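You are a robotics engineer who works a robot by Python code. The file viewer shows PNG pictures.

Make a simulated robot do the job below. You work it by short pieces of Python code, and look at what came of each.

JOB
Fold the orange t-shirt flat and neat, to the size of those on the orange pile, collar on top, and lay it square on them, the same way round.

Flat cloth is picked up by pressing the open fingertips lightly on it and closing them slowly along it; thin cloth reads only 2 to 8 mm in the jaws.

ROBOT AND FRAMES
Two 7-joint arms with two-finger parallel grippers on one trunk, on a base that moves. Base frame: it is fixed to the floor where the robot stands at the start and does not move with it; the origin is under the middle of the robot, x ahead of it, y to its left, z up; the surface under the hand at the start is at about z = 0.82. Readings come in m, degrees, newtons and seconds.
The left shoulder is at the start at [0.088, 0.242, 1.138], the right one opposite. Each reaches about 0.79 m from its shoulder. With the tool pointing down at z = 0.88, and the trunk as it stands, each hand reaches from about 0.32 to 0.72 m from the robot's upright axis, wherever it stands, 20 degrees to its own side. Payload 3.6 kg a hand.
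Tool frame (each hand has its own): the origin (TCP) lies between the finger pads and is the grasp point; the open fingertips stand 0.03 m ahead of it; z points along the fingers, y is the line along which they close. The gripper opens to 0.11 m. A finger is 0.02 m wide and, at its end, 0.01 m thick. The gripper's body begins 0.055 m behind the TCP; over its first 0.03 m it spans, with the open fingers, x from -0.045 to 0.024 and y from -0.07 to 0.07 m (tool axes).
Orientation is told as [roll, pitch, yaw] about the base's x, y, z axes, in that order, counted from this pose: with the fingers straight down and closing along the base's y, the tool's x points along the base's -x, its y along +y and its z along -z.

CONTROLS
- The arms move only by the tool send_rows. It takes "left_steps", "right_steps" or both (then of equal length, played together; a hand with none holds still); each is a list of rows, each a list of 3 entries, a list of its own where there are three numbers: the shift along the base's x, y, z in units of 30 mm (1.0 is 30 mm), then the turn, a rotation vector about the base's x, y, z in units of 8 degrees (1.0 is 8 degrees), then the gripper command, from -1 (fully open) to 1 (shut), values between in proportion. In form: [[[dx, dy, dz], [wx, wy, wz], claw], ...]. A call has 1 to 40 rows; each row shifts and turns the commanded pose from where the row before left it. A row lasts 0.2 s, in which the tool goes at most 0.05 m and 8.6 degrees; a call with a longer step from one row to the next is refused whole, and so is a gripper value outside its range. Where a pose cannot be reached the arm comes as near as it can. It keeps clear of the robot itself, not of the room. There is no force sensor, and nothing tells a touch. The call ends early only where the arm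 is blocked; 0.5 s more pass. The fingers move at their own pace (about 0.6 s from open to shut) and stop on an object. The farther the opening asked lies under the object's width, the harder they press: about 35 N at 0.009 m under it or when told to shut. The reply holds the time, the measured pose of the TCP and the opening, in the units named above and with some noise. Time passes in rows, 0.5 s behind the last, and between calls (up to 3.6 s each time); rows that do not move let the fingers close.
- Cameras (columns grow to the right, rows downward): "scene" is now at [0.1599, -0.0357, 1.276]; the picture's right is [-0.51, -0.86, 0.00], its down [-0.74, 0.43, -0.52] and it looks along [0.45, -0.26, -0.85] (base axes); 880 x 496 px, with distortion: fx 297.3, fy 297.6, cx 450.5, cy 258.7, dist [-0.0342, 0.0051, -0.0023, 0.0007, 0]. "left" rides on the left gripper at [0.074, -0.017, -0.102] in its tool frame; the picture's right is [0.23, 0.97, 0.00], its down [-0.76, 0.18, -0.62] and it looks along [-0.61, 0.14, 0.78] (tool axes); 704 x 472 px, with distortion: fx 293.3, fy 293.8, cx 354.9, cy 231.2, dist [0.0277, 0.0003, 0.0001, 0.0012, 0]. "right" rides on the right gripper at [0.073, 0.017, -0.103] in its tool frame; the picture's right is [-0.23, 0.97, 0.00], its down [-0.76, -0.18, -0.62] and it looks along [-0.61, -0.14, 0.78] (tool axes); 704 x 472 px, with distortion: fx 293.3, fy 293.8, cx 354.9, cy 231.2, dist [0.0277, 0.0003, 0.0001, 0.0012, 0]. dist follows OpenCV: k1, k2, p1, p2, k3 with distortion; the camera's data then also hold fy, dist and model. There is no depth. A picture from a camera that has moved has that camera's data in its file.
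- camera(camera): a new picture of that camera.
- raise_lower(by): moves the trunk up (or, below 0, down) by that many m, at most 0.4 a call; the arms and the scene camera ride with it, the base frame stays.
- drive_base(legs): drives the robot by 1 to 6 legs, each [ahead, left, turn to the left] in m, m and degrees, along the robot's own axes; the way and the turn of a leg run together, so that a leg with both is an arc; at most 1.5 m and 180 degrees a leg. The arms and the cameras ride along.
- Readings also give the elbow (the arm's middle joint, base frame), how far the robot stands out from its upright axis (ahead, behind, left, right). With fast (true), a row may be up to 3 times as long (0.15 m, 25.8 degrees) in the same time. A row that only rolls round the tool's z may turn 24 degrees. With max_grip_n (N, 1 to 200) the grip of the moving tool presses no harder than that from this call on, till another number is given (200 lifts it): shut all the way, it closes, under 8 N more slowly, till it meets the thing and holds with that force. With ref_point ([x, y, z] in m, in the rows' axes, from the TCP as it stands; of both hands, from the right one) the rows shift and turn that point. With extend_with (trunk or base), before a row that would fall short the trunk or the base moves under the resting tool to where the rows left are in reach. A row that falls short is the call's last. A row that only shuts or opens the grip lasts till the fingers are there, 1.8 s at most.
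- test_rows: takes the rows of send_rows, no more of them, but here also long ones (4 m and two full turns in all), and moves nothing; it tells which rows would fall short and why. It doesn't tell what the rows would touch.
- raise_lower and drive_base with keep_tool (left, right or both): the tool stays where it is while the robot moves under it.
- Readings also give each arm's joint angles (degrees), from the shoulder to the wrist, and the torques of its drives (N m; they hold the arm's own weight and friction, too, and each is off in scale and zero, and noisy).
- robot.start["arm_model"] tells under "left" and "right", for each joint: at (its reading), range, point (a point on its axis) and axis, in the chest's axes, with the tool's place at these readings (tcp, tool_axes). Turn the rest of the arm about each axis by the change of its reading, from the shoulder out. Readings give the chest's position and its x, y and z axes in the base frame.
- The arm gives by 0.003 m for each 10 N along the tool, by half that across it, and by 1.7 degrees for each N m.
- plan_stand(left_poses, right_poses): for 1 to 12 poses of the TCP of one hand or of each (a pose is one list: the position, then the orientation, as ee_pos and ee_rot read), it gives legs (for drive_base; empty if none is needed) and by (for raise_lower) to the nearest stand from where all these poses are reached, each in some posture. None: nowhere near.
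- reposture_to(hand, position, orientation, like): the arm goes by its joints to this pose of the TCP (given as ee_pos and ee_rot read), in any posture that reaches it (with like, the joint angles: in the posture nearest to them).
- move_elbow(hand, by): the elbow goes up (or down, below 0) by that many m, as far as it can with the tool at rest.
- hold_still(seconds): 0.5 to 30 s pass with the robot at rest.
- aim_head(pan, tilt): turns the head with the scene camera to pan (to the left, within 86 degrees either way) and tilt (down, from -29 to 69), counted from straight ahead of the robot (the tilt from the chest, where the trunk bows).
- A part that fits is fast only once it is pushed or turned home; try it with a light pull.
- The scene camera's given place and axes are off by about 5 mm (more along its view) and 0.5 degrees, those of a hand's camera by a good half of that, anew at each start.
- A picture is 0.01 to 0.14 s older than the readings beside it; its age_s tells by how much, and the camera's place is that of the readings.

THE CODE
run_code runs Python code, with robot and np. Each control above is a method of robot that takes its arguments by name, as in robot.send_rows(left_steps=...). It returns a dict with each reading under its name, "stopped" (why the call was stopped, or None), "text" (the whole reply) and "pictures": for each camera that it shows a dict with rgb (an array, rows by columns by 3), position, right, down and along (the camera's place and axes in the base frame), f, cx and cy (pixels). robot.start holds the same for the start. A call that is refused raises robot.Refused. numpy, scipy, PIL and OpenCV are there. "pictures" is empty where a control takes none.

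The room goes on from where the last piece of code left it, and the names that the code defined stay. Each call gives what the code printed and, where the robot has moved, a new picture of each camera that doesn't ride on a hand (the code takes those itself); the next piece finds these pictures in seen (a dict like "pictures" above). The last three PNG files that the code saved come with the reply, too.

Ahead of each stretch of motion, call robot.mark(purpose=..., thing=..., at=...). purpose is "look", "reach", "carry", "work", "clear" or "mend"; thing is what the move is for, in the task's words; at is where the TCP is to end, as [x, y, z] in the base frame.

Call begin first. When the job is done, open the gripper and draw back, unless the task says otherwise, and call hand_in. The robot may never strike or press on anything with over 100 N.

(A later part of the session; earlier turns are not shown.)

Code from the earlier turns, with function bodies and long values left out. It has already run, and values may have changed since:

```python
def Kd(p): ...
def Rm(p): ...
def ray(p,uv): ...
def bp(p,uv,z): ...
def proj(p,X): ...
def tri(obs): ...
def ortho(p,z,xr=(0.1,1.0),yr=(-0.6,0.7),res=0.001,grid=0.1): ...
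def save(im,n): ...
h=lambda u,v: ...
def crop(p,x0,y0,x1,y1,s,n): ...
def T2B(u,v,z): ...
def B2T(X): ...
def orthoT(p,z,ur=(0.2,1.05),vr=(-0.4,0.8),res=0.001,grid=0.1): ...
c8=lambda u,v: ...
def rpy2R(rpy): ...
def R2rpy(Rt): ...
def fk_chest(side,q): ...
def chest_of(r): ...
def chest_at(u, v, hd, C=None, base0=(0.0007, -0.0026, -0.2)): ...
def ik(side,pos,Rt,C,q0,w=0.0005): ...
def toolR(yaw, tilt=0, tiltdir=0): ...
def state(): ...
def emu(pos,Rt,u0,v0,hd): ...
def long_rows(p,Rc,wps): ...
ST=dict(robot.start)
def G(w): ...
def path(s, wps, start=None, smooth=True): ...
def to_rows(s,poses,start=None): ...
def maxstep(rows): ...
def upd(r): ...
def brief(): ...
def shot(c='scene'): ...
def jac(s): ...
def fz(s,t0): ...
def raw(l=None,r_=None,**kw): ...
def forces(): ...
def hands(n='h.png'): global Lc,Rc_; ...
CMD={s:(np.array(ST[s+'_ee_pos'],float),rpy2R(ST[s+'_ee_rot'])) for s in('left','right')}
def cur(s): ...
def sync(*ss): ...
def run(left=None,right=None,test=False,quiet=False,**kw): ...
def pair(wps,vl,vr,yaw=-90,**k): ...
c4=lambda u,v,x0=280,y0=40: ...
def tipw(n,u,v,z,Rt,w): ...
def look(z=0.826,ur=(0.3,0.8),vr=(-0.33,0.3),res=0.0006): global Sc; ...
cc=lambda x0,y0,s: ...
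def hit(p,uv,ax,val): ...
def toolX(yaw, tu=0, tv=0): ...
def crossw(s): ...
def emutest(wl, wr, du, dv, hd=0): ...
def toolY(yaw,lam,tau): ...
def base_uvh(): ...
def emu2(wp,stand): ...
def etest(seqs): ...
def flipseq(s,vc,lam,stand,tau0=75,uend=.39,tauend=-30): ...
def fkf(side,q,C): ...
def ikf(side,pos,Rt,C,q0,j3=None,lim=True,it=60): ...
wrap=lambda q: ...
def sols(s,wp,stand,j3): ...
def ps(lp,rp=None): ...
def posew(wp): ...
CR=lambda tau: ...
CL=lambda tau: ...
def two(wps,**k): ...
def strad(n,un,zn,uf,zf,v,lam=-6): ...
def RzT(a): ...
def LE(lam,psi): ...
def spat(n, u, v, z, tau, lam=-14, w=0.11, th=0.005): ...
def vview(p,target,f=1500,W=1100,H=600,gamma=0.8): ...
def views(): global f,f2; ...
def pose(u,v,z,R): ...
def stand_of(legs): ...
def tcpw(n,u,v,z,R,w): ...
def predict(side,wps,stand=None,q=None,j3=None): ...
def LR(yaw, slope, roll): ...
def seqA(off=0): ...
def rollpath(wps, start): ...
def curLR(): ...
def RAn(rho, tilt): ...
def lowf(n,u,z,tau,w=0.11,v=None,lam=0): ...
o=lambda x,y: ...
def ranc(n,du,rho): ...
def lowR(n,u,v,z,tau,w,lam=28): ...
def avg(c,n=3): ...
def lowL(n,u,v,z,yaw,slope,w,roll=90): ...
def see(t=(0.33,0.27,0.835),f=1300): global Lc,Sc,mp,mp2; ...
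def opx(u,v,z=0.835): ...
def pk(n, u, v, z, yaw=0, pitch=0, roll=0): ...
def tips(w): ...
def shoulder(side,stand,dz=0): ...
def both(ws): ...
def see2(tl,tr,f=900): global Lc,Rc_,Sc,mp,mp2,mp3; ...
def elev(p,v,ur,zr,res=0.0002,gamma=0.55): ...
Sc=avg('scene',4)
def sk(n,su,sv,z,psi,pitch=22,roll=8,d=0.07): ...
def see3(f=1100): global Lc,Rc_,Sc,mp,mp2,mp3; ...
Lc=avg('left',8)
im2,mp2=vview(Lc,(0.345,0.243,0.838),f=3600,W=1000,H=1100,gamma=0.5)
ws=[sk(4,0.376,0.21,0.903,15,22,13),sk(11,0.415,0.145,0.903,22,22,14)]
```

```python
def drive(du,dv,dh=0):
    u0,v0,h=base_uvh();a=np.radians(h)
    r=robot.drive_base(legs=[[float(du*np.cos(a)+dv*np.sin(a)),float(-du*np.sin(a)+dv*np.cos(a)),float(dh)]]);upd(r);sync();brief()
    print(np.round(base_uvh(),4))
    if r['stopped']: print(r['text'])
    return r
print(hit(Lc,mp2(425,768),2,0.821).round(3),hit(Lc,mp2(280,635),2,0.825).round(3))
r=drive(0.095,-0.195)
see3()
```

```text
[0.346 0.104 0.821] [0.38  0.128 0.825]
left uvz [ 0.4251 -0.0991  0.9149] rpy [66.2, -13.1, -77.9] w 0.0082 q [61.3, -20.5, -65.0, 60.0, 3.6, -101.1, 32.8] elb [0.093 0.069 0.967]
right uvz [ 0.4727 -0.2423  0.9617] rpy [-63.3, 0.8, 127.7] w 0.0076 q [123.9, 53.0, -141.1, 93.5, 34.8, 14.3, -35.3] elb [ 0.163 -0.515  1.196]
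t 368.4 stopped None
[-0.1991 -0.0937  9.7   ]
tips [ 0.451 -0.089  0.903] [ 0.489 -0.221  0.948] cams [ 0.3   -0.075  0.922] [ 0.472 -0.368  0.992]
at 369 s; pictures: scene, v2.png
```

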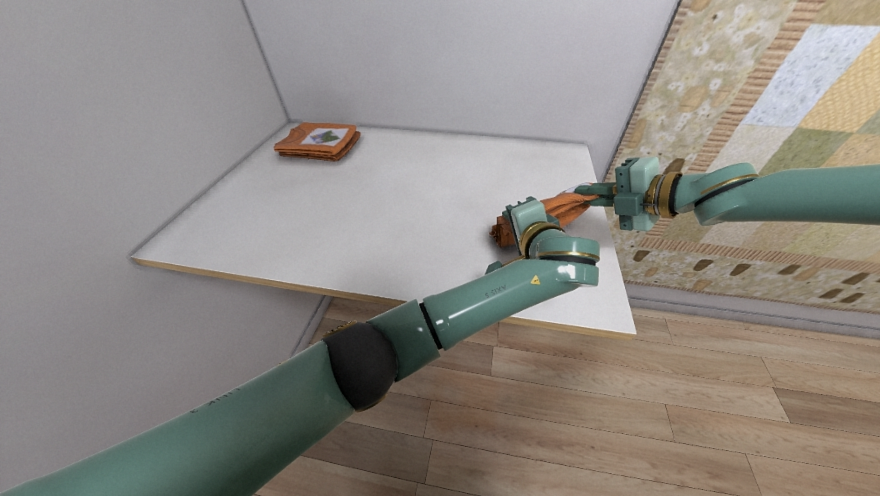

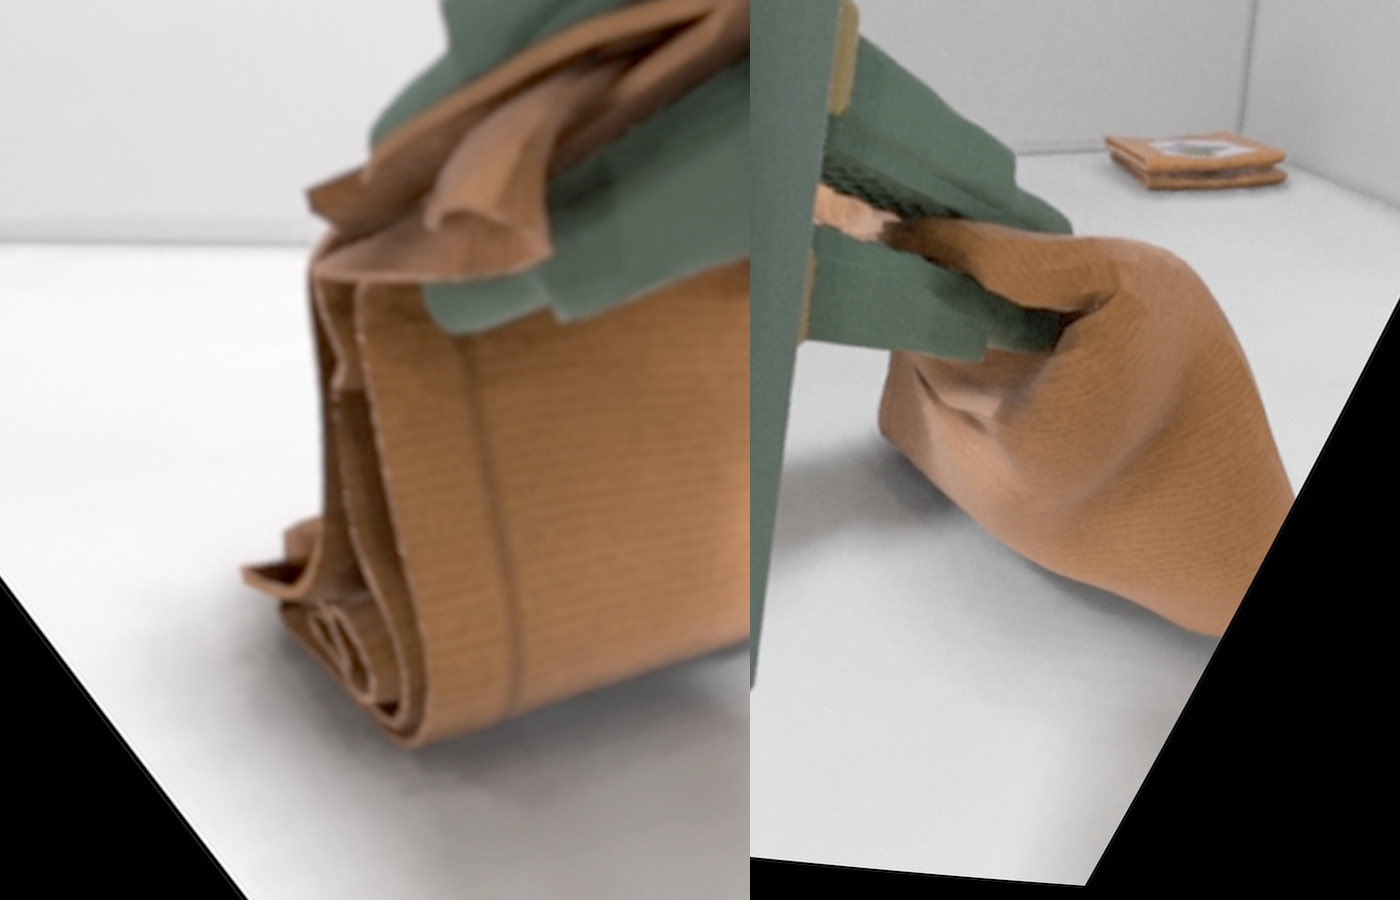

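```python
ws=[sk(6,0.470,-0.056,0.903,-5,22,14,0.03),sk(12,0.474,-0.040,0.903,-33,22,14,0.03),sk(15,0.492,-0.022,0.903,-40,22,14,0.03),sk(24,0.581,0.042,0.903,-42,22,14,0.03)]
print([(tips(w[0]).round(3),tips(w[1]).round(3)) for w in ws])
ok=run(*both(ws),test=True)
predict('left',[w[0] for w in ws]);predict('right',[w[1] for w in ws])
```

```text
[(array([ 0.438, -0.073,  0.903]), array([ 0.412, -0.208,  0.948])), (array([ 0.438, -0.04 ,  0.903]), array([ 0.352, -0.147,  0.948])), (array([ 0.456, -0.018,  0.903]), array([ 0.358, -0.113,  0.948])), (array([0.545, 0.047, 0.903]), array([ 0.443, -0.045,  0.948]))]
{'left_steps': (0.0165, 5.91), 'right_steps': (0.0194, 5.94)} every row is in reach
left [ 0.411 -0.071  0.915] [ 62.   4. -72.  89.  14. -80.  13.] 0.0 [0.096 0.195 0.95 ]
left [ 0.415 -0.025  0.915] [ 75.  24. -83.  93.  28. -37. -13.] 0.0001 [0.096 0.302 1.012]
left [ 0.435 -0.     0.915] [ 85.  26. -94.  86.  38. -18. -25.] 0.0 [0.106 0.316 1.054]
left [0.525 0.066 0.915] [ 103.   10. -136.   50.   47.   26.  -21.] 0.0 [0.149 0.245 1.127]
right [ 0.388 -0.219  0.961] [ 91.  64. -98. 127.  28. -57.   4.] 0.0 [ 0.13  -0.555  1.107]
right [ 0.325 -0.146  0.961] [  77.   34.  -86.  131.   58. -138.   55.] 0.0 [ 0.203 -0.423  1.029]
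right [ 0.331 -0.109  0.961] [  72.   22.  -80.  121.   68. -157.   66.] 0.0 [ 0.205 -0.363  0.997]
right [ 0.417 -0.039  0.961] [  86.   10.  -88.   92.   57. -127.   50.] 0.0 [ 0.231 -0.294  1.056]
at 369 s; pictures: scene
```

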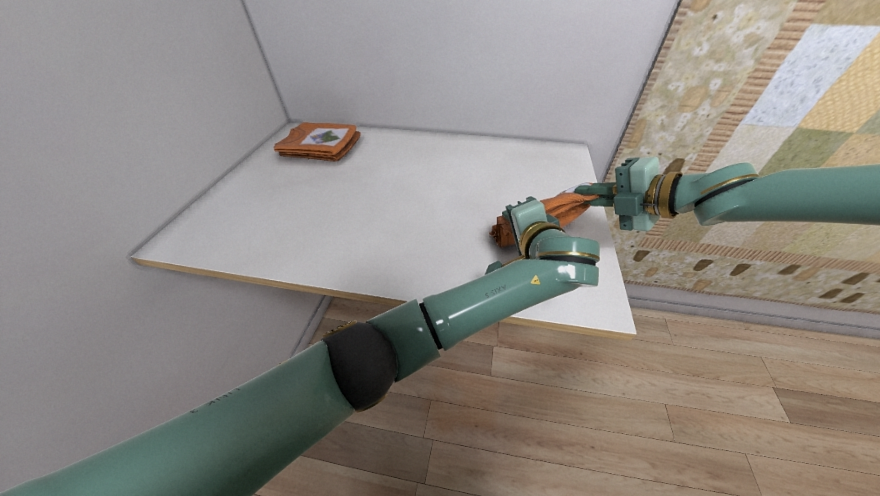

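```python
ws=[sk(7,0.470,-0.056,0.903,-5,22,14,0.03),sk(14,0.474,-0.040,0.903,-33,22,14,0.03),sk(17,0.492,-0.022,0.903,-40,22,14,0.03),sk(26,0.581,0.042,0.903,-42,22,14,0.03)]
run(*both(ws))
see3()
```

```text
left uvz [0.5249 0.0657 0.9146] rpy [66.3, -12.9, -142.0] w 0.008 q [101.5, 10.9, -131.4, 50.5, 40.1, 22.9, -17.5] elb [0.147 0.253 1.122]
right uvz [ 0.4172 -0.0387  0.9612] rpy [-63.3, 0.9, 63.7] w 0.0076 q [84.5, 11.2, -87.0, 93.5, 56.2, -127.3, 49.4] elb [ 0.229 -0.294  1.052]
t 374.3 stopped None
tips [0.545 0.047 0.903] [ 0.443 -0.045  0.948] cams [0.49  0.189 0.922] [ 0.305 -0.093  0.993]
at 374 s; pictures: scene, v2.png
```

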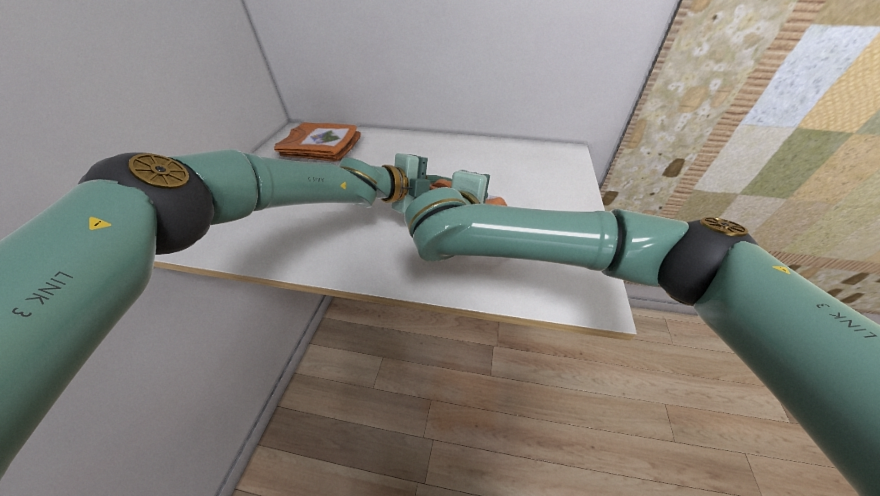

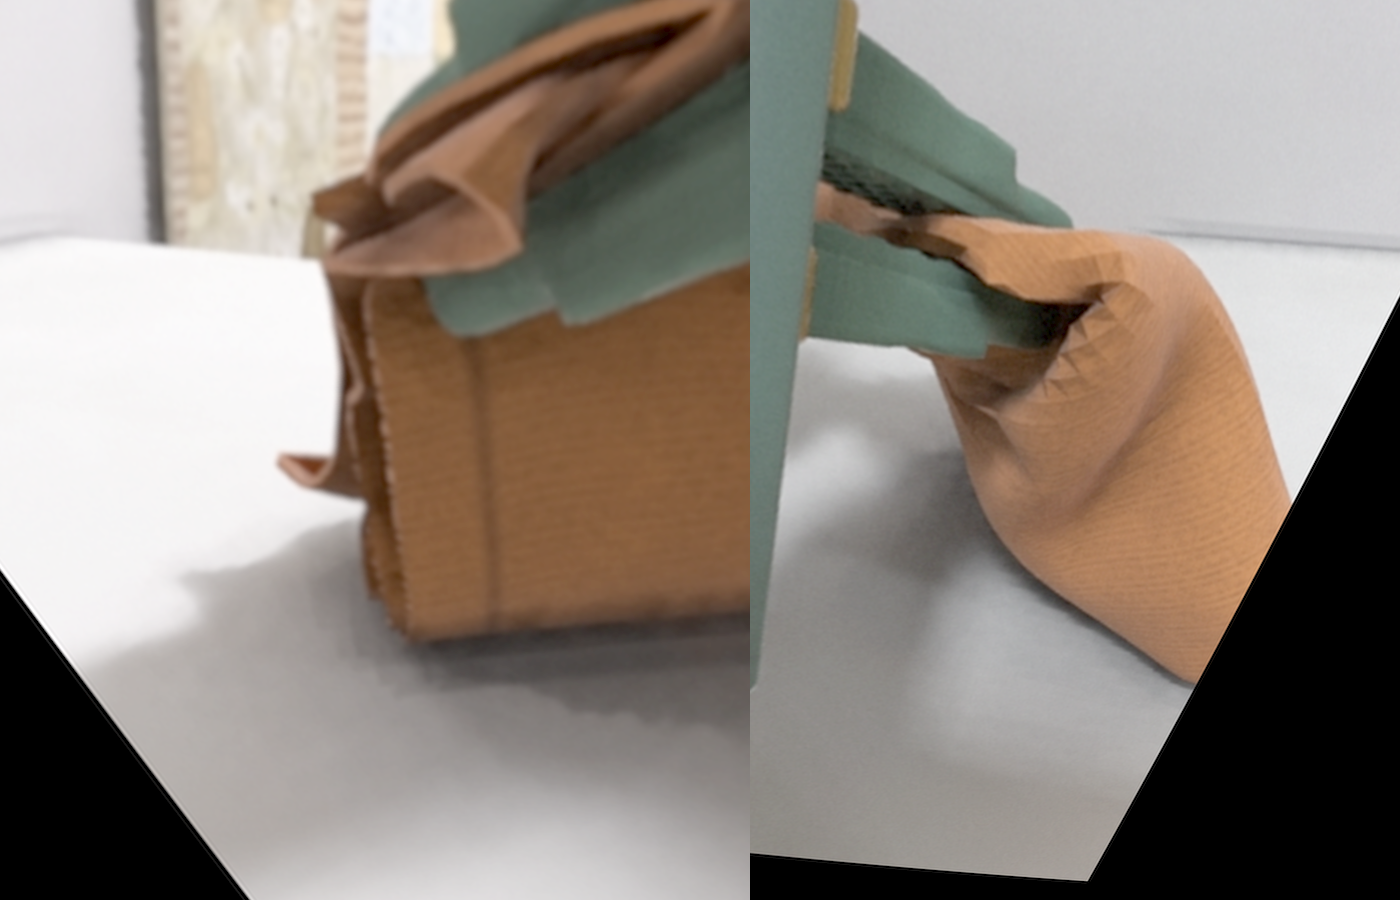

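```python
print(hit(Lc,mp2(410,640),2,0.821).round(3),hit(Lc,mp2(365,530),2,0.825).round(3),hit(Lc,mp2(740,612),2,0.821).round(3))
u0,v0,h=base_uvh()
r=drive(0.076-u0,0.155-v0,8-h)
see3()
print(ST['stands out'])
```

```text
[0.561 0.025 0.821] [ 0.587 -0.009  0.825] [ 0.508 -0.013  0.821]
left uvz [0.8053 0.3017 0.915 ] rpy [66.3, -12.9, -142.8] w 0.008 q [101.5, 10.9, -131.4, 50.5, 40.1, 22.9, -17.5] elb [0.431 0.495 1.122]
right uvz [0.6961 0.1987 0.9615] rpy [-63.4, 0.9, 62.8] w 0.0076 q [84.5, 11.2, -87.0, 93.5, 56.2, -127.3, 49.5] elb [ 0.505 -0.054  1.052]
t 379.9 stopped None
[0.0804 0.1551 8.9   ]
tips [0.825 0.283 0.903] [0.722 0.193 0.948] cams [0.772 0.426 0.922] [0.584 0.146 0.993]
[0.76, 0.3, 0.36, 0.32]
at 380 s; pictures: scene, v2.png
```

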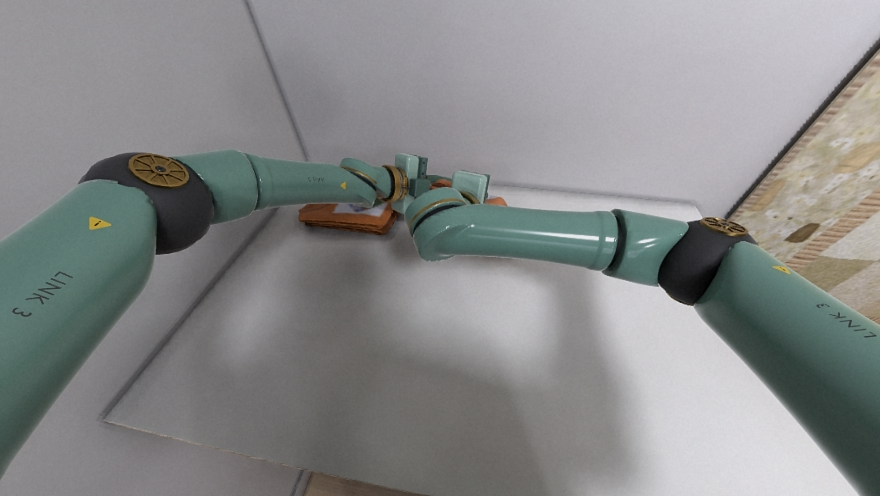

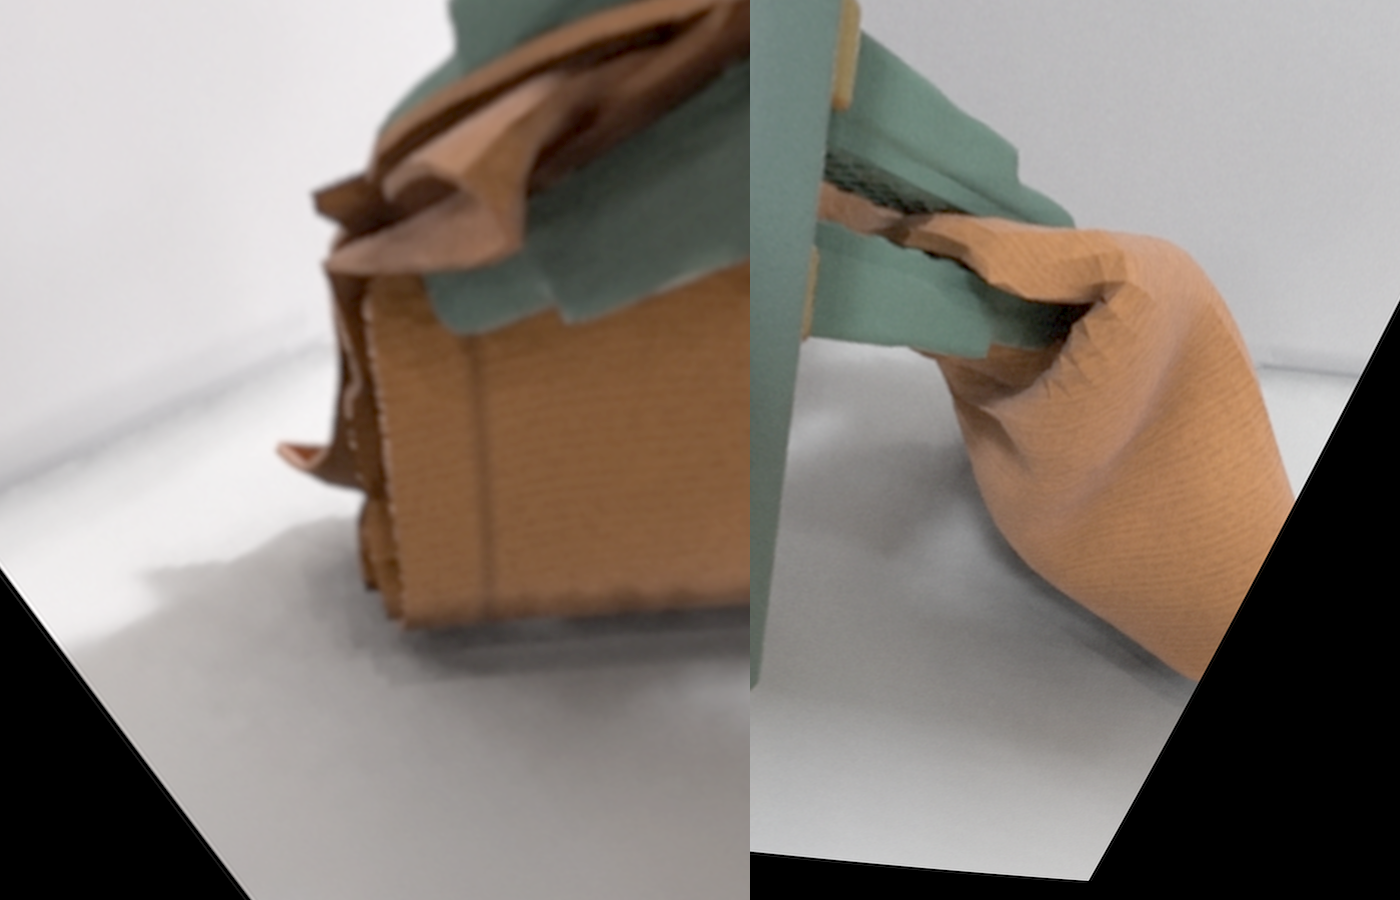

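```python
ws=[pk(5,0.855,0.315,0.906,-29,27,14),pk(11,0.882,0.365,0.908,-13,29,15)]
print([(tips(w[0]).round(3),tips(w[1]).round(3)) for w in ws])
if run(*both(ws),test=True):
    run(*both(ws))
Lc=avg('left');Sc=avg('scene');Rc_=avg('right')
im2,mp2=vview(Lc,(0.885,0.385,0.86),f=800,W=1000,H=800,gamma=0.6)
save(im2,'v2.png')
im3,mp3=vview(Rc_,(0.86,0.32,0.87),f=600,W=1000,H=800,gamma=0.6)
save(im3,'v3.png')
print(B2T(Lc['position']),B2T(Rc_['position']))
```

```text
[(array([0.855, 0.315, 0.906]), array([0.78 , 0.201, 0.952])), (array([0.882, 0.365, 0.908]), array([0.844, 0.235, 0.956]))]
{'left_steps': (0.0109, 3.83), 'right_steps': (0.0156, 3.82)} every row is in reach
left uvz [0.857  0.371  0.9229] rpy [59.1, -13.0, -111.0] w 0.008 q [106.1, 3.3, -144.7, 43.6, 58.4, -2.2, 7.0] elb [0.439 0.459 1.142]
right uvz [0.8206 0.2265 0.9727] rpy [-56.7, -2.1, 92.5] w 0.0076 q [94.8, 14.5, -91.2, 68.9, 51.3, -58.5, -6.7] elb [ 0.516 -0.069  1.104]
t 382.8 stopped None
[0.76820813 0.46157503 0.9421    ] [0.75251778 0.12502466 1.0115    ]
at 383 s; pictures: scene, v2.png, v3.png
```

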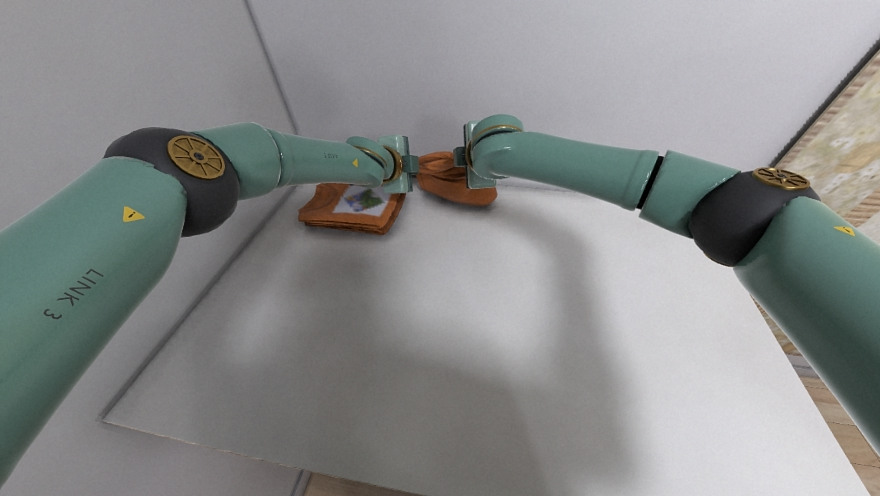

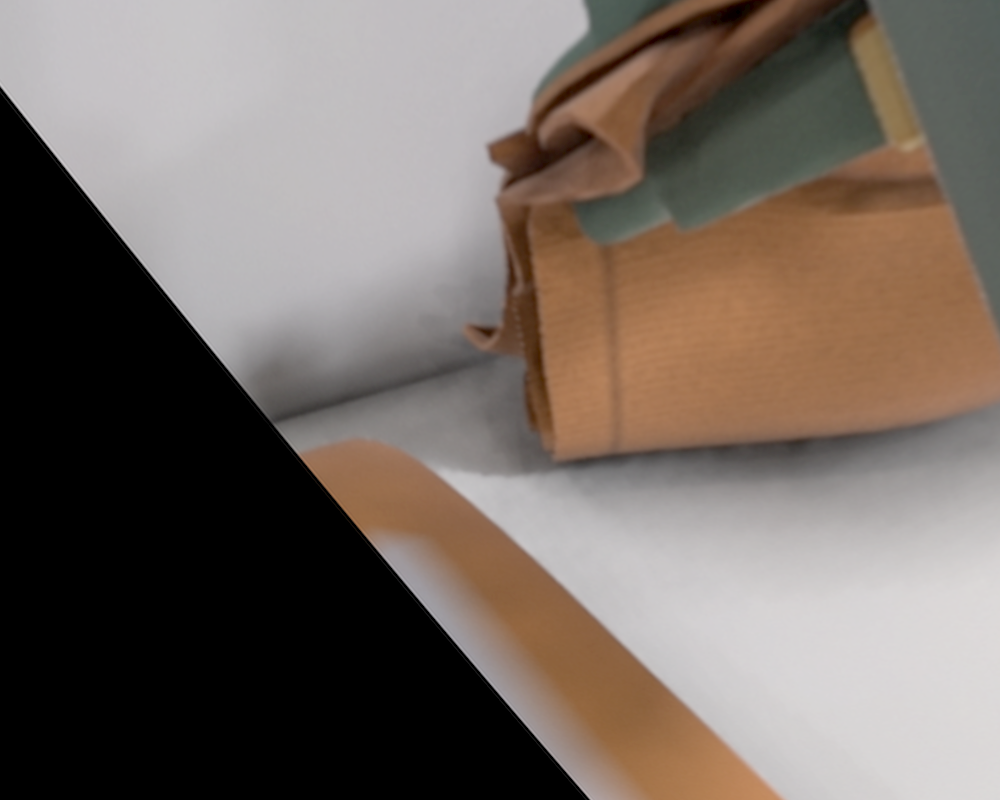

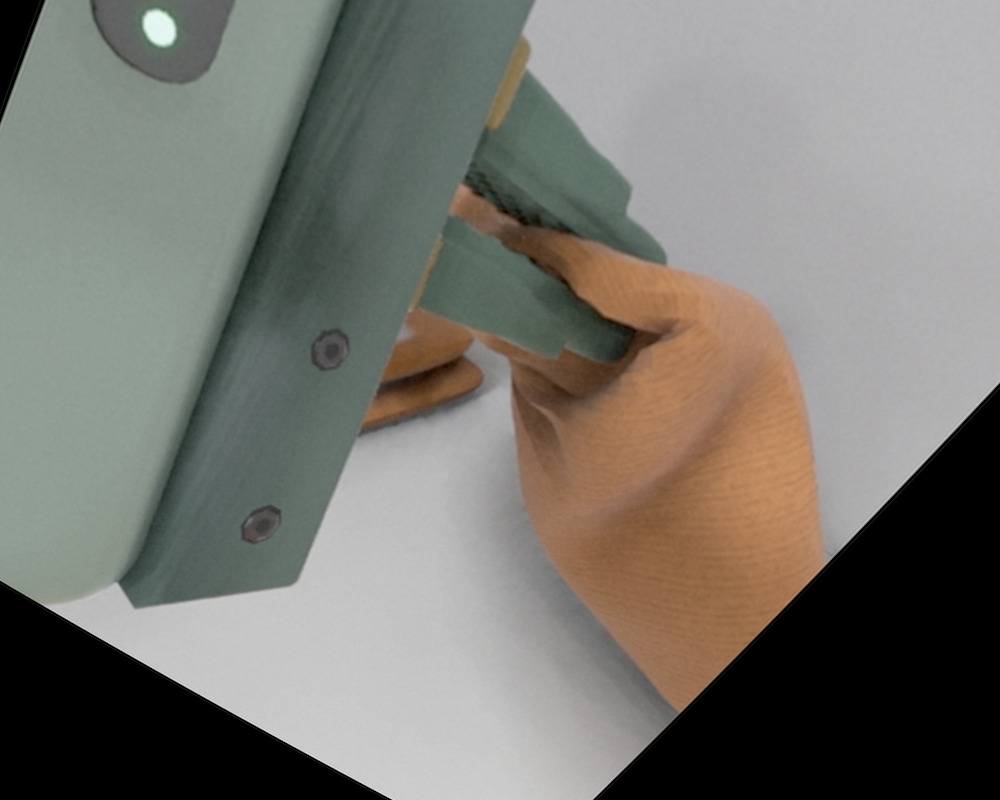

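```python
print('heel',hit(Lc,mp2(555,460),2,0.821).round(3),hit(Lc,mp2(850,435),2,0.821).round(3),'nose',hit(Lc,mp2(528,385),2,0.825).round(3))
print('table far edge',hit(Lc,mp2(290,415),2,0.82).round(3),hit(Lc,mp2(480,362),2,0.82).round(3))
for z in(0.853,0.86):
    print('pile',z,[hit(Lc,mp2(*b),2,z).round(3) for b in[(305,455),(365,440),(430,468),(770,795),(415,538)]])
X,e=tri([(Lc,mp2(385,443)),(Rc_,mp3(468,345))]);print(B2T(X).round(3),e)
print('lower shirt corner',hit(Rc_,mp3(482,378),2,0.829).round(3),'top',hit(Rc_,mp3(471,340),2,0.85).round(3))
Sc=avg('scene',6)
save(orthoT(Sc,0.858,(0.64,0.98),(0.15,0.70),0.0005,0.05),'os.png')
```

```text
heel [0.906 0.354 0.821] [0.871 0.278 0.821] nose [0.938 0.341 0.825]
table far edge [0.968 0.404 0.82 ] [0.966 0.34  0.82 ]
pile 0.853 [array([0.898, 0.422, 0.853]), array([0.897, 0.41 , 0.853]), array([0.881, 0.404, 0.853]), array([0.799, 0.403, 0.853]), array([0.864, 0.416, 0.853])]
pile 0.86 [array([0.888, 0.425, 0.86 ]), array([0.886, 0.414, 0.86 ]), array([0.872, 0.408, 0.86 ]), array([0.797, 0.407, 0.86 ]), array([0.857, 0.42 , 0.86 ])]
[0.889 0.408 0.853] [np.float64(0.0027), np.float64(0.0027)]
lower shirt corner [0.894 0.403 0.829] top [0.892 0.414 0.85 ]
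at 384 s; pictures: os.png
```

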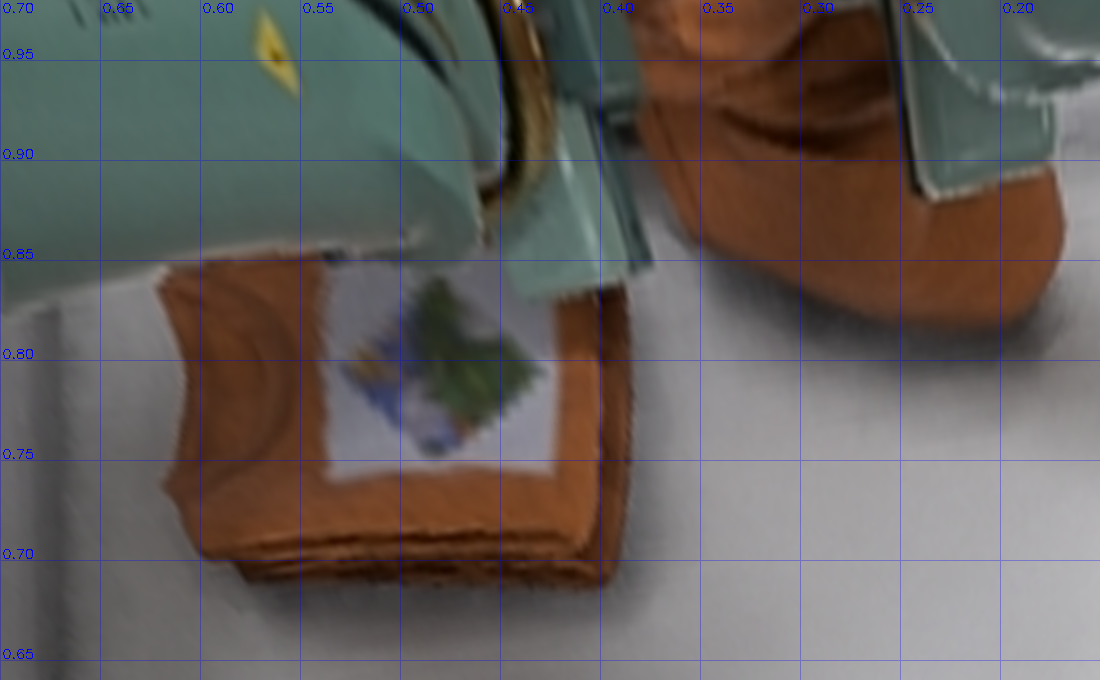

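```python
ws=[pk(4,0.893,0.395,0.908,-7,28,17),pk(8,0.893,0.432,0.908,-1,28,17)]
print([(tips(w[0]).round(3),tips(w[1]).round(3)) for w in ws])
if run(*both(ws),test=True):
    run(*both(ws))
    r=robot.move_elbow(hand='left',by=-0.17);upd(r);brief();print(r['text'][:200])
Lc=avg('left');Sc=avg('scene');Rc_=avg('right')
im2,mp2=vview(Lc,(0.895,0.43,0.86),f=800,W=800,H=800,gamma=0.6)
im3,mp3=vview(Rc_,(0.88,0.35,0.87),f=600,W=700,H=800,gamma=0.6)
save(np.hstack([im2,im3]),'v2.png')
```

```text
[(array([0.893, 0.395, 0.908]), array([0.87 , 0.263, 0.96 ])), (array([0.893, 0.432, 0.908]), array([0.884, 0.298, 0.96 ]))]
{'left_steps': (0.0113, 2.38), 'right_steps': (0.0124, 2.38)} every row is in reach
left uvz [0.8671 0.4324 0.9219] rpy [59.9, -14.8, -98.4] w 0.008 q [102.2, 7.1, -136.1, 39.3, 60.7, -12.7, 7.5] elb [0.435 0.477 1.124]
right uvz [0.864  0.2847 0.9761] rpy [-56.5, -0.2, 105.6] w 0.0076 q [94.6, -2.6, -88.1, 32.8, 72.8, -36.9, -54.4] elb [0.502 0.022 1.105]
t 386.7 stopped None
left uvz [0.8665 0.4326 0.9211] rpy [59.7, -15.0, -98.3] w 0.008 q [71.6, 2.5, -26.7, 39.5, 28.7, -41.7, -54.7] elb [0.411 0.455 1.009]
right uvz [0.8641 0.2848 0.976 ] rpy [-56.5, -0.2, 105.6] w 0.0076 q [94.6, -2.7, -88.1, 32.8, 72.8, -36.9, -54.4] elb [0.502 0.023 1.105]
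t 389.3 stopped None
time: 389.3
left_ee_pos: [0.9503, 0.187, 0.9211]
left_ee_rot: [59.7, -15.0, -98.3]
left_width: 0.008
left_joint angles: [71.6, 2.5, -26.7, 39.5, 28.7, -41.7, -54.7]
left_joint torques: [18.8, 0.49, 0.
at 389 s; pictures: scene, v2.png
```

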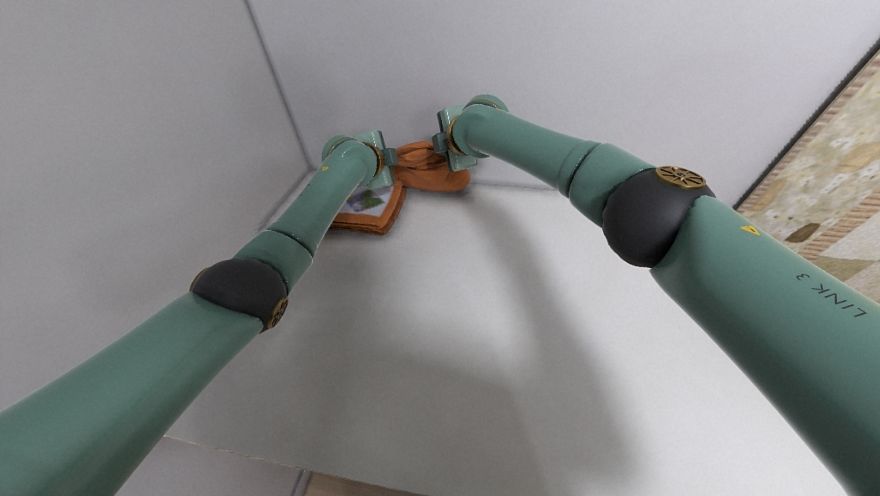

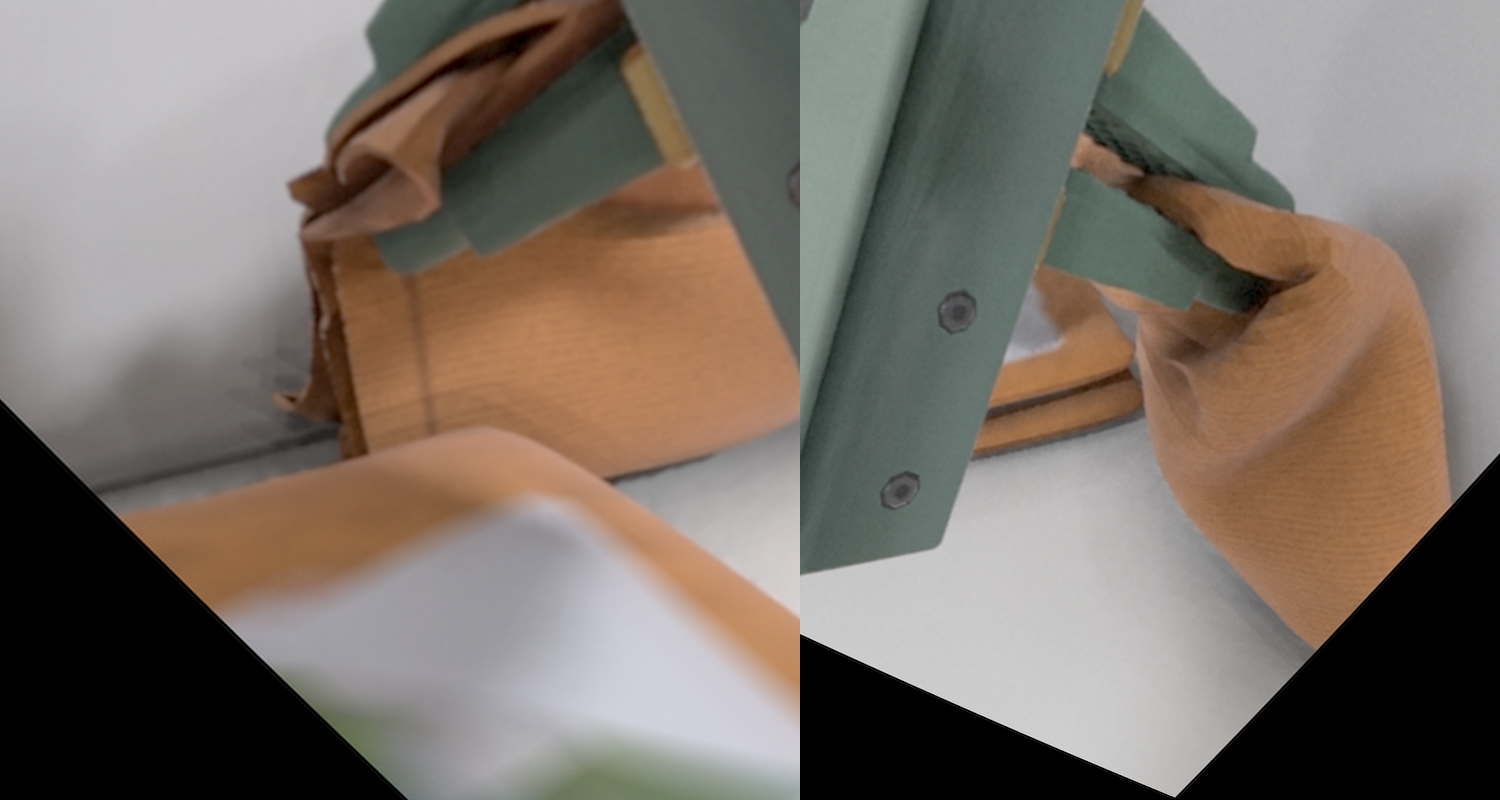

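```python
r=drive(-0.001,0.105,0)
Lc=avg('left');Sc=avg('scene');Rc_=avg('right')
im2,mp2=vview(Lc,(0.895,0.53,0.86),f=800,W=800,H=800,gamma=0.6)
im3,mp3=vview(Rc_,(0.88,0.42,0.87),f=600,W=700,H=800,gamma=0.6)
save(np.hstack([im2,im3]),'v2.png')
save(orthoT(Sc,0.858,(0.64,0.98),(0.25,0.72),0.0005,0.05),'os.png')
print(tips((0,)+CMD['left']),tips((0,)+CMD['right']),ST['stands out'])
```

```text
left uvz [0.8663 0.5391 0.9218] rpy [59.7, -15.1, -98.2] w 0.008 q [71.8, 2.5, -26.8, 39.4, 28.8, -41.5, -54.6] elb [0.41  0.559 1.009]
right uvz [0.8632 0.3917 0.976 ] rpy [-56.5, -0.2, 105.6] w 0.0076 q [94.6, -2.7, -88.1, 32.8, 72.8, -36.9, -54.4] elb [0.502 0.129 1.105]
t 391.2 stopped None
[0.0815 0.2636 8.6   ]
[0.89253114 0.53845305 0.90718677] [0.88459121 0.40461943 0.95944199] [0.85, 0.32, 0.31, 0.3]
at 391 s; pictures: scene, v2.png, os.png
```

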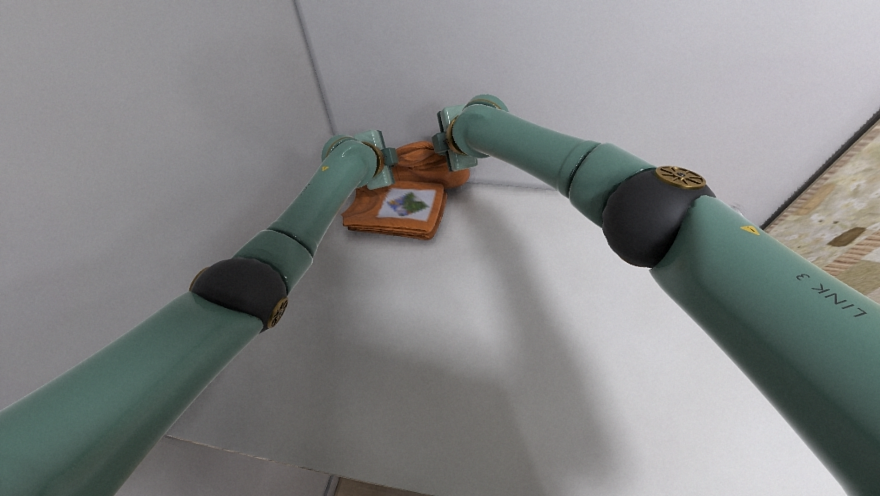

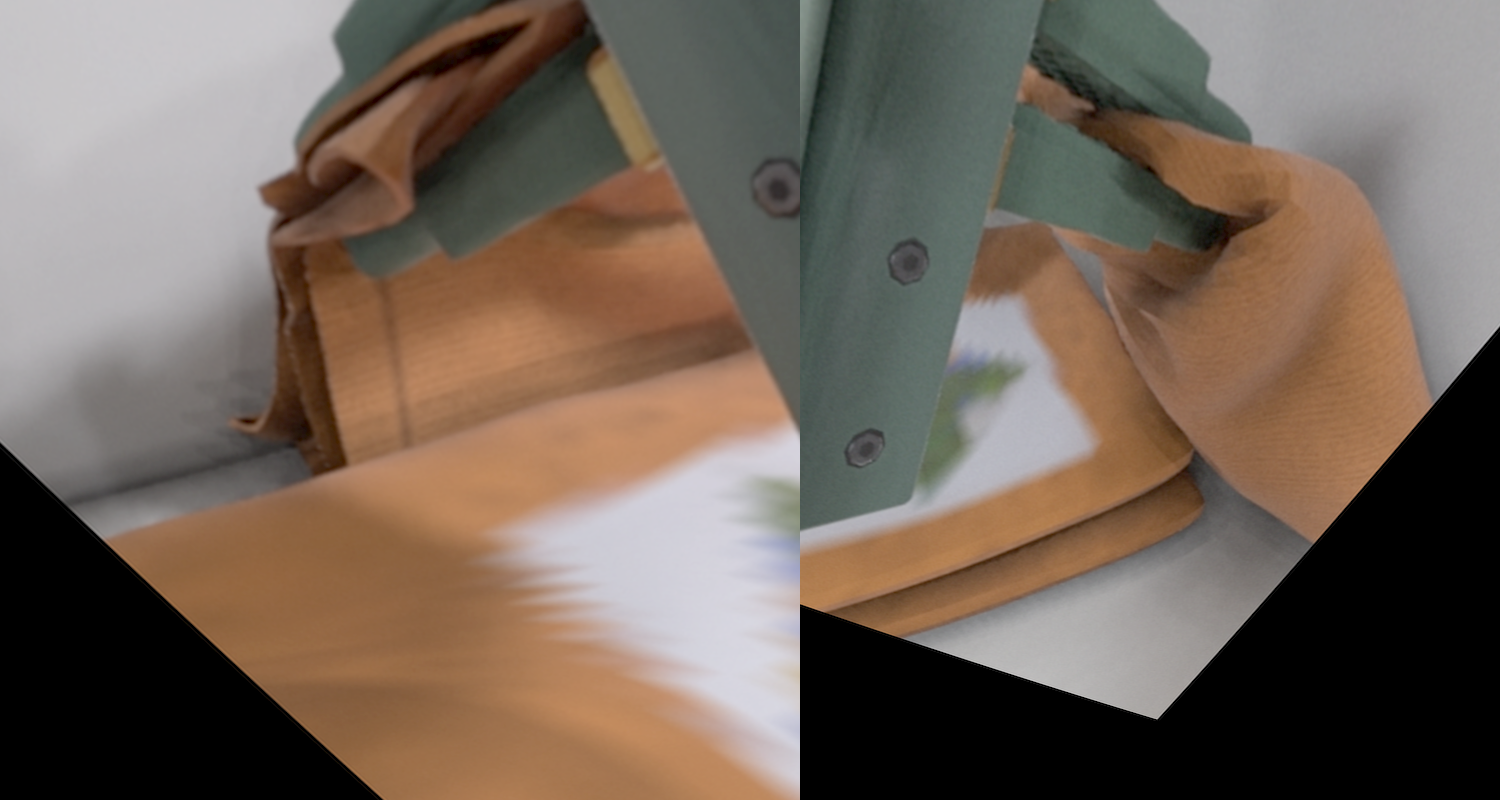

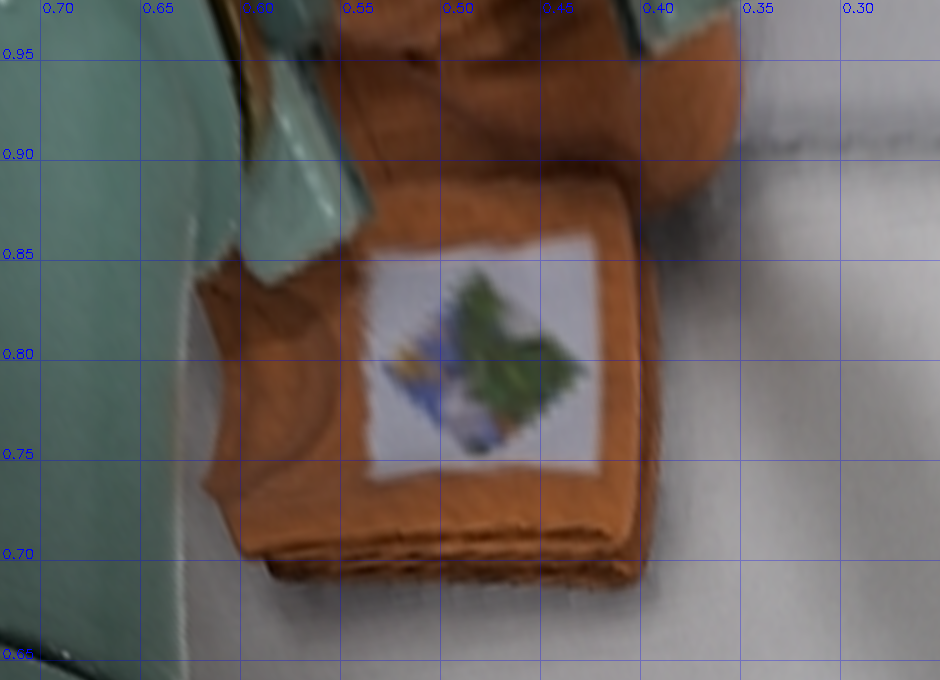

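```python
ws=[pk(5,0.884,0.578,0.908,0,29,14),pk(9,0.864,0.595,0.906,1,30,9),pk(17,0.805,0.591,0.893,2,31,2)]
print([(tips(w[0]).round(3),tips(w[1]).round(3)) for w in ws])
predict('left',[w[0] for w in ws]+[pk(0,0.775,0.587,0.874,2,31,0)[0]])
ok=run(*both(ws),test=True)
if ok:
    run(*both(ws[:2]))
    print(ST['stands out'])
```

```text
[(array([0.884, 0.578, 0.908]), array([0.875, 0.442, 0.954])), (array([0.864, 0.595, 0.906]), array([0.852, 0.456, 0.942])), (array([0.805, 0.591, 0.893]), array([0.788, 0.449, 0.914]))]
left [0.858 0.578 0.923] [ 70.   8. -26.  45.  33. -46. -58.] 0.0001 [0.405 0.586 0.999]
left [0.838 0.595 0.921] [ 66.  12. -26.  54.  34. -51. -59.] 0.0001 [0.389 0.605 0.981]
left [0.78  0.59  0.909] [ 54.  17. -26.  77.  34. -63. -54.] 0.0 [0.343 0.63  0.935]
left [0.75  0.586 0.89 ] [ 48.  20. -26.  85.  32. -64. -53.] 0.0 [0.315 0.639 0.915]
{'left_steps': (0.0104, 1.3), 'right_steps': (0.0119, 1.3)} every row is in reach
left uvz [0.8381 0.5936 0.9227] rpy [58.8, -7.6, -100.1] w 0.008 q [66.5, 11.1, -26.9, 52.8, 34.8, -50.5, -59.6] elb [0.388 0.603 0.985]
right uvz [0.8315 0.4397 0.9576] rpy [-58.5, -6.9, 104.0] w 0.0076 q [92.3, -6.0, -90.3, 36.2, 61.4, -34.4, -35.4] elb [0.494 0.144 1.092]
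t 394.3 stopped None
[0.83, 0.32, 0.36, 0.3]
at 394 s; pictures: scene
```

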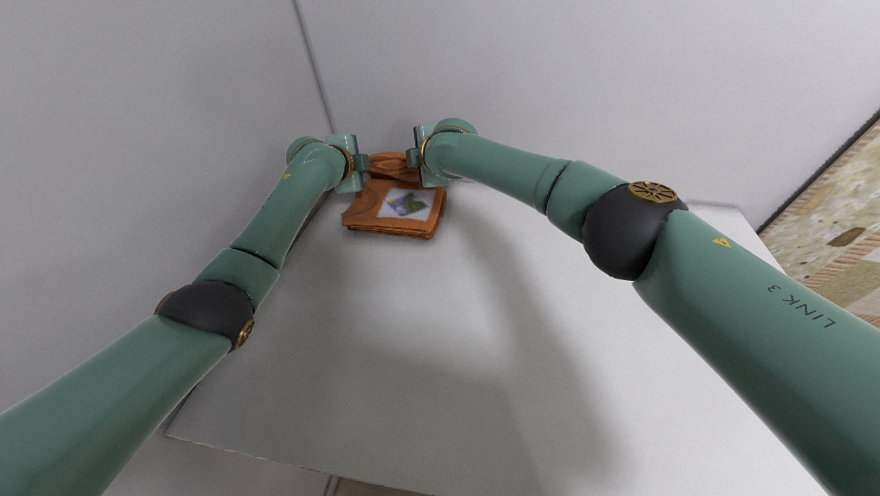

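```python
fin=pk(0,0.775,0.587,0.874,2,31,0)[0]
wd=(0,fin[1]-0.085*fin[2][:,2],fin[2],0.03)
for j3 in(-15,-8,0):
    print(j3);predict('left',[(0,)+CMD['left'],fin,wd],j3=j3)
Lc=avg('left');Sc=avg('scene');Rc_=avg('right')
im2,mp2=vview(Lc,(0.885,0.60,0.865),f=800,W=800,H=800,gamma=0.6)
im3,mp3=vview(Rc_,(0.87,0.43,0.88),f=600,W=700,H=800,gamma=0.6)
save(np.hstack([im2,im3]),'v2.png')
```

```text
-15
left [0.838 0.595 0.921] [ 64.   7. -15.  54.  30. -54. -66.] 0.0001 [0.39  0.583 0.972]
left [0.75  0.586 0.89 ] [ 45.  12. -15.  85.  30. -67. -63.] 0.0001 [0.315 0.6   0.898]
left [0.678 0.584 0.935] [ 38.  19. -15. 108.  38. -84. -51.] 0.0 [0.276 0.631 0.884]
-8
left [0.838 0.595 0.921] [ 63.   3.  -8.  54.  27. -55. -71.] 0.0 [0.391 0.568 0.969]
left [0.75  0.586 0.89 ] [ 43.   6.  -8.  85.  28. -68. -70.] 0.0001 [0.317 0.573 0.891]
left [0.678 0.584 0.935] [ 36.  11.  -8. 108.  36. -86. -59.] 0.0 [0.278 0.592 0.872]
0
left [0.838 0.595 0.921] [ 63.  -1.   0.  54.  23. -55. -76.] 0.0 [0.393 0.552 0.968]
left [0.75  0.586 0.89 ] [ 43.  -1.   0.  85.  25. -69. -78.] 0.0001 [0.321 0.54  0.888]
left [0.678 0.584 0.935] [ 35.   1.   0. 108.  33. -88. -69.] 0.0 [0.285 0.544 0.865]
at 395 s; pictures: v2.png
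```

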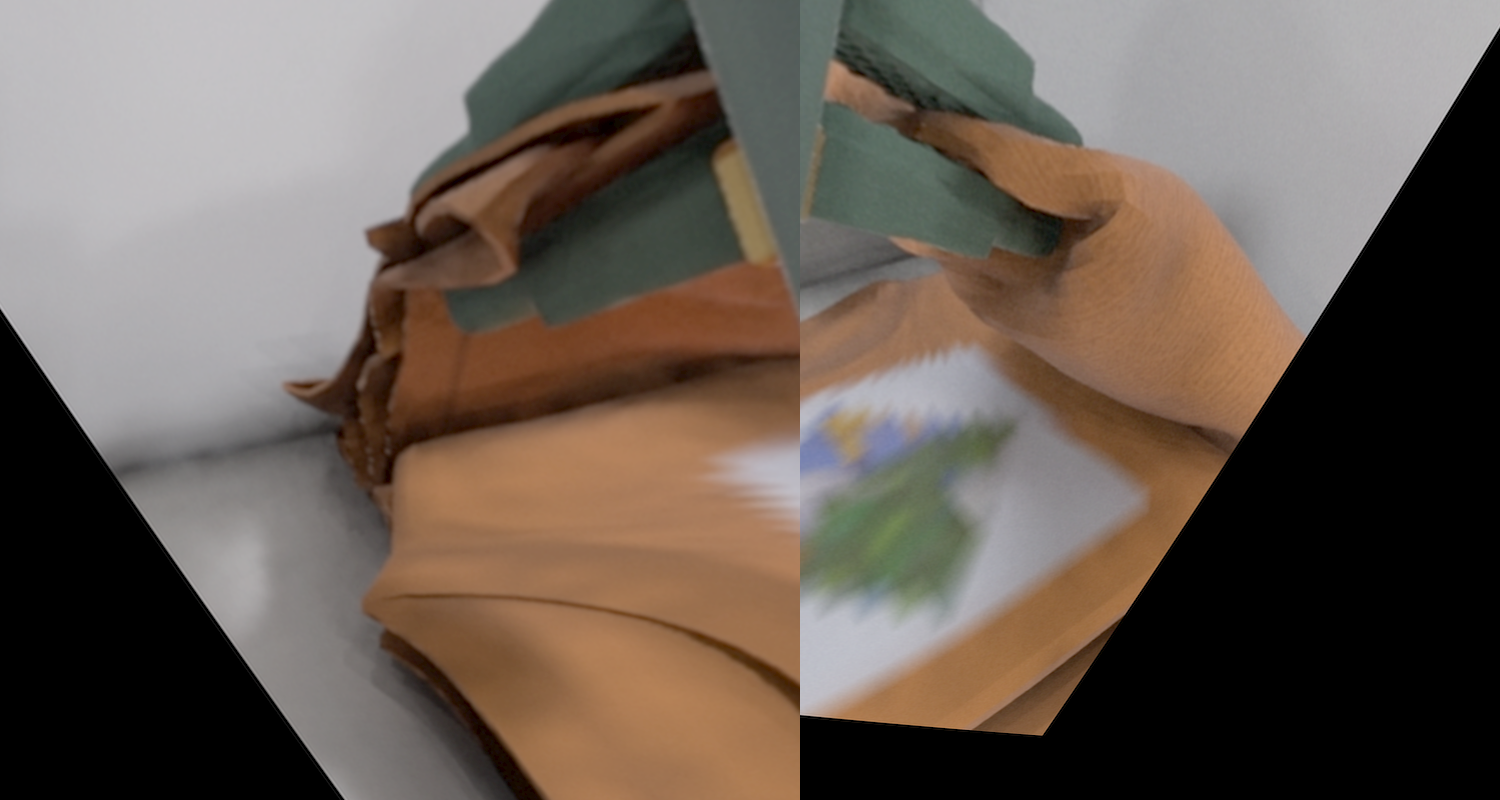

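```python
r=drive(-0.055,-0.004,0)
print(tips((0,)+CMD['left']),tips((0,)+CMD['right']))
ws=[pk(5,0.800,0.590,0.892,2,31,3),pk(9,0.790,0.589,0.880,2,31,0)]
predict('left',[w[0] for w in ws]);
if run(*both(ws),test=True):
    run(*both(ws))
def see4(tl=(0.83,0.60,0.868),tr=(0.82,0.44,0.875)):
    global Lc,Sc,Rc_,mp2,mp3
    Lc=avg('left');Sc=avg('scene',5);Rc_=avg('right')
    im2,mp2=vview(Lc,tl,f=1000,W=800,H=700,gamma=0.6)
    im3,mp3=vview(Rc_,tr,f=600,W=800,H=700,gamma=0.6)
    save(np.hstack([im2,im3]),'v2.png')
    save(orthoT(Sc,0.875,(0.64,0.98),(0.33,0.70),0.0004,0.05),'os.png')
    print(B2T(Lc['position']).round(3),B2T(Rc_['position']).round(3))
see4()
```

```text
left uvz [0.7855 0.5909 0.9216] rpy [58.7, -7.6, -100.1] w 0.008 q [66.5, 11.2, -26.9, 52.7, 34.9, -50.4, -59.7] elb [0.334 0.6   0.985]
right uvz [0.7785 0.4361 0.9567] rpy [-58.5, -7.0, 104.0] w 0.0076 q [92.3, -6.0, -90.3, 36.1, 61.4, -34.4, -35.4] elb [0.44  0.141 1.092]
t 395.9 stopped None
[0.0273 0.2602 9.    ]
[0.81119828 0.59122158 0.90615134] [0.7998901  0.45032621 0.94114188]
left [0.775 0.589 0.908] [ 64.  12. -29.  56.  33. -52. -60.] 0.0 [0.327 0.605 0.973]
left [0.765 0.588 0.896] [ 62.  13. -30.  60.  32. -52. -61.] 0.0 [0.317 0.61  0.962]
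{'left_steps': (0.0051, 1.43), 'right_steps': (0.0082, 1.51)} every row is in reach
left uvz [0.7643 0.5878 0.8966] rpy [58.2, -0.2, -103.2] w 0.008 q [61.5, 13.6, -29.4, 59.5, 32.3, -52.0, -61.3] elb [0.316 0.609 0.964]
right uvz [0.7483 0.4322 0.9117] rpy [-61.1, -14.3, 101.0] w 0.0074 q [84.5, 0.4, -87.5, 50.8, 36.6, -36.0, -8.0] elb [0.443 0.106 1.051]
t 398.2 stopped None
[0.665 0.659 0.935] [0.695 0.316 0.927]
at 398 s; pictures: scene, v2.png, os.png
```

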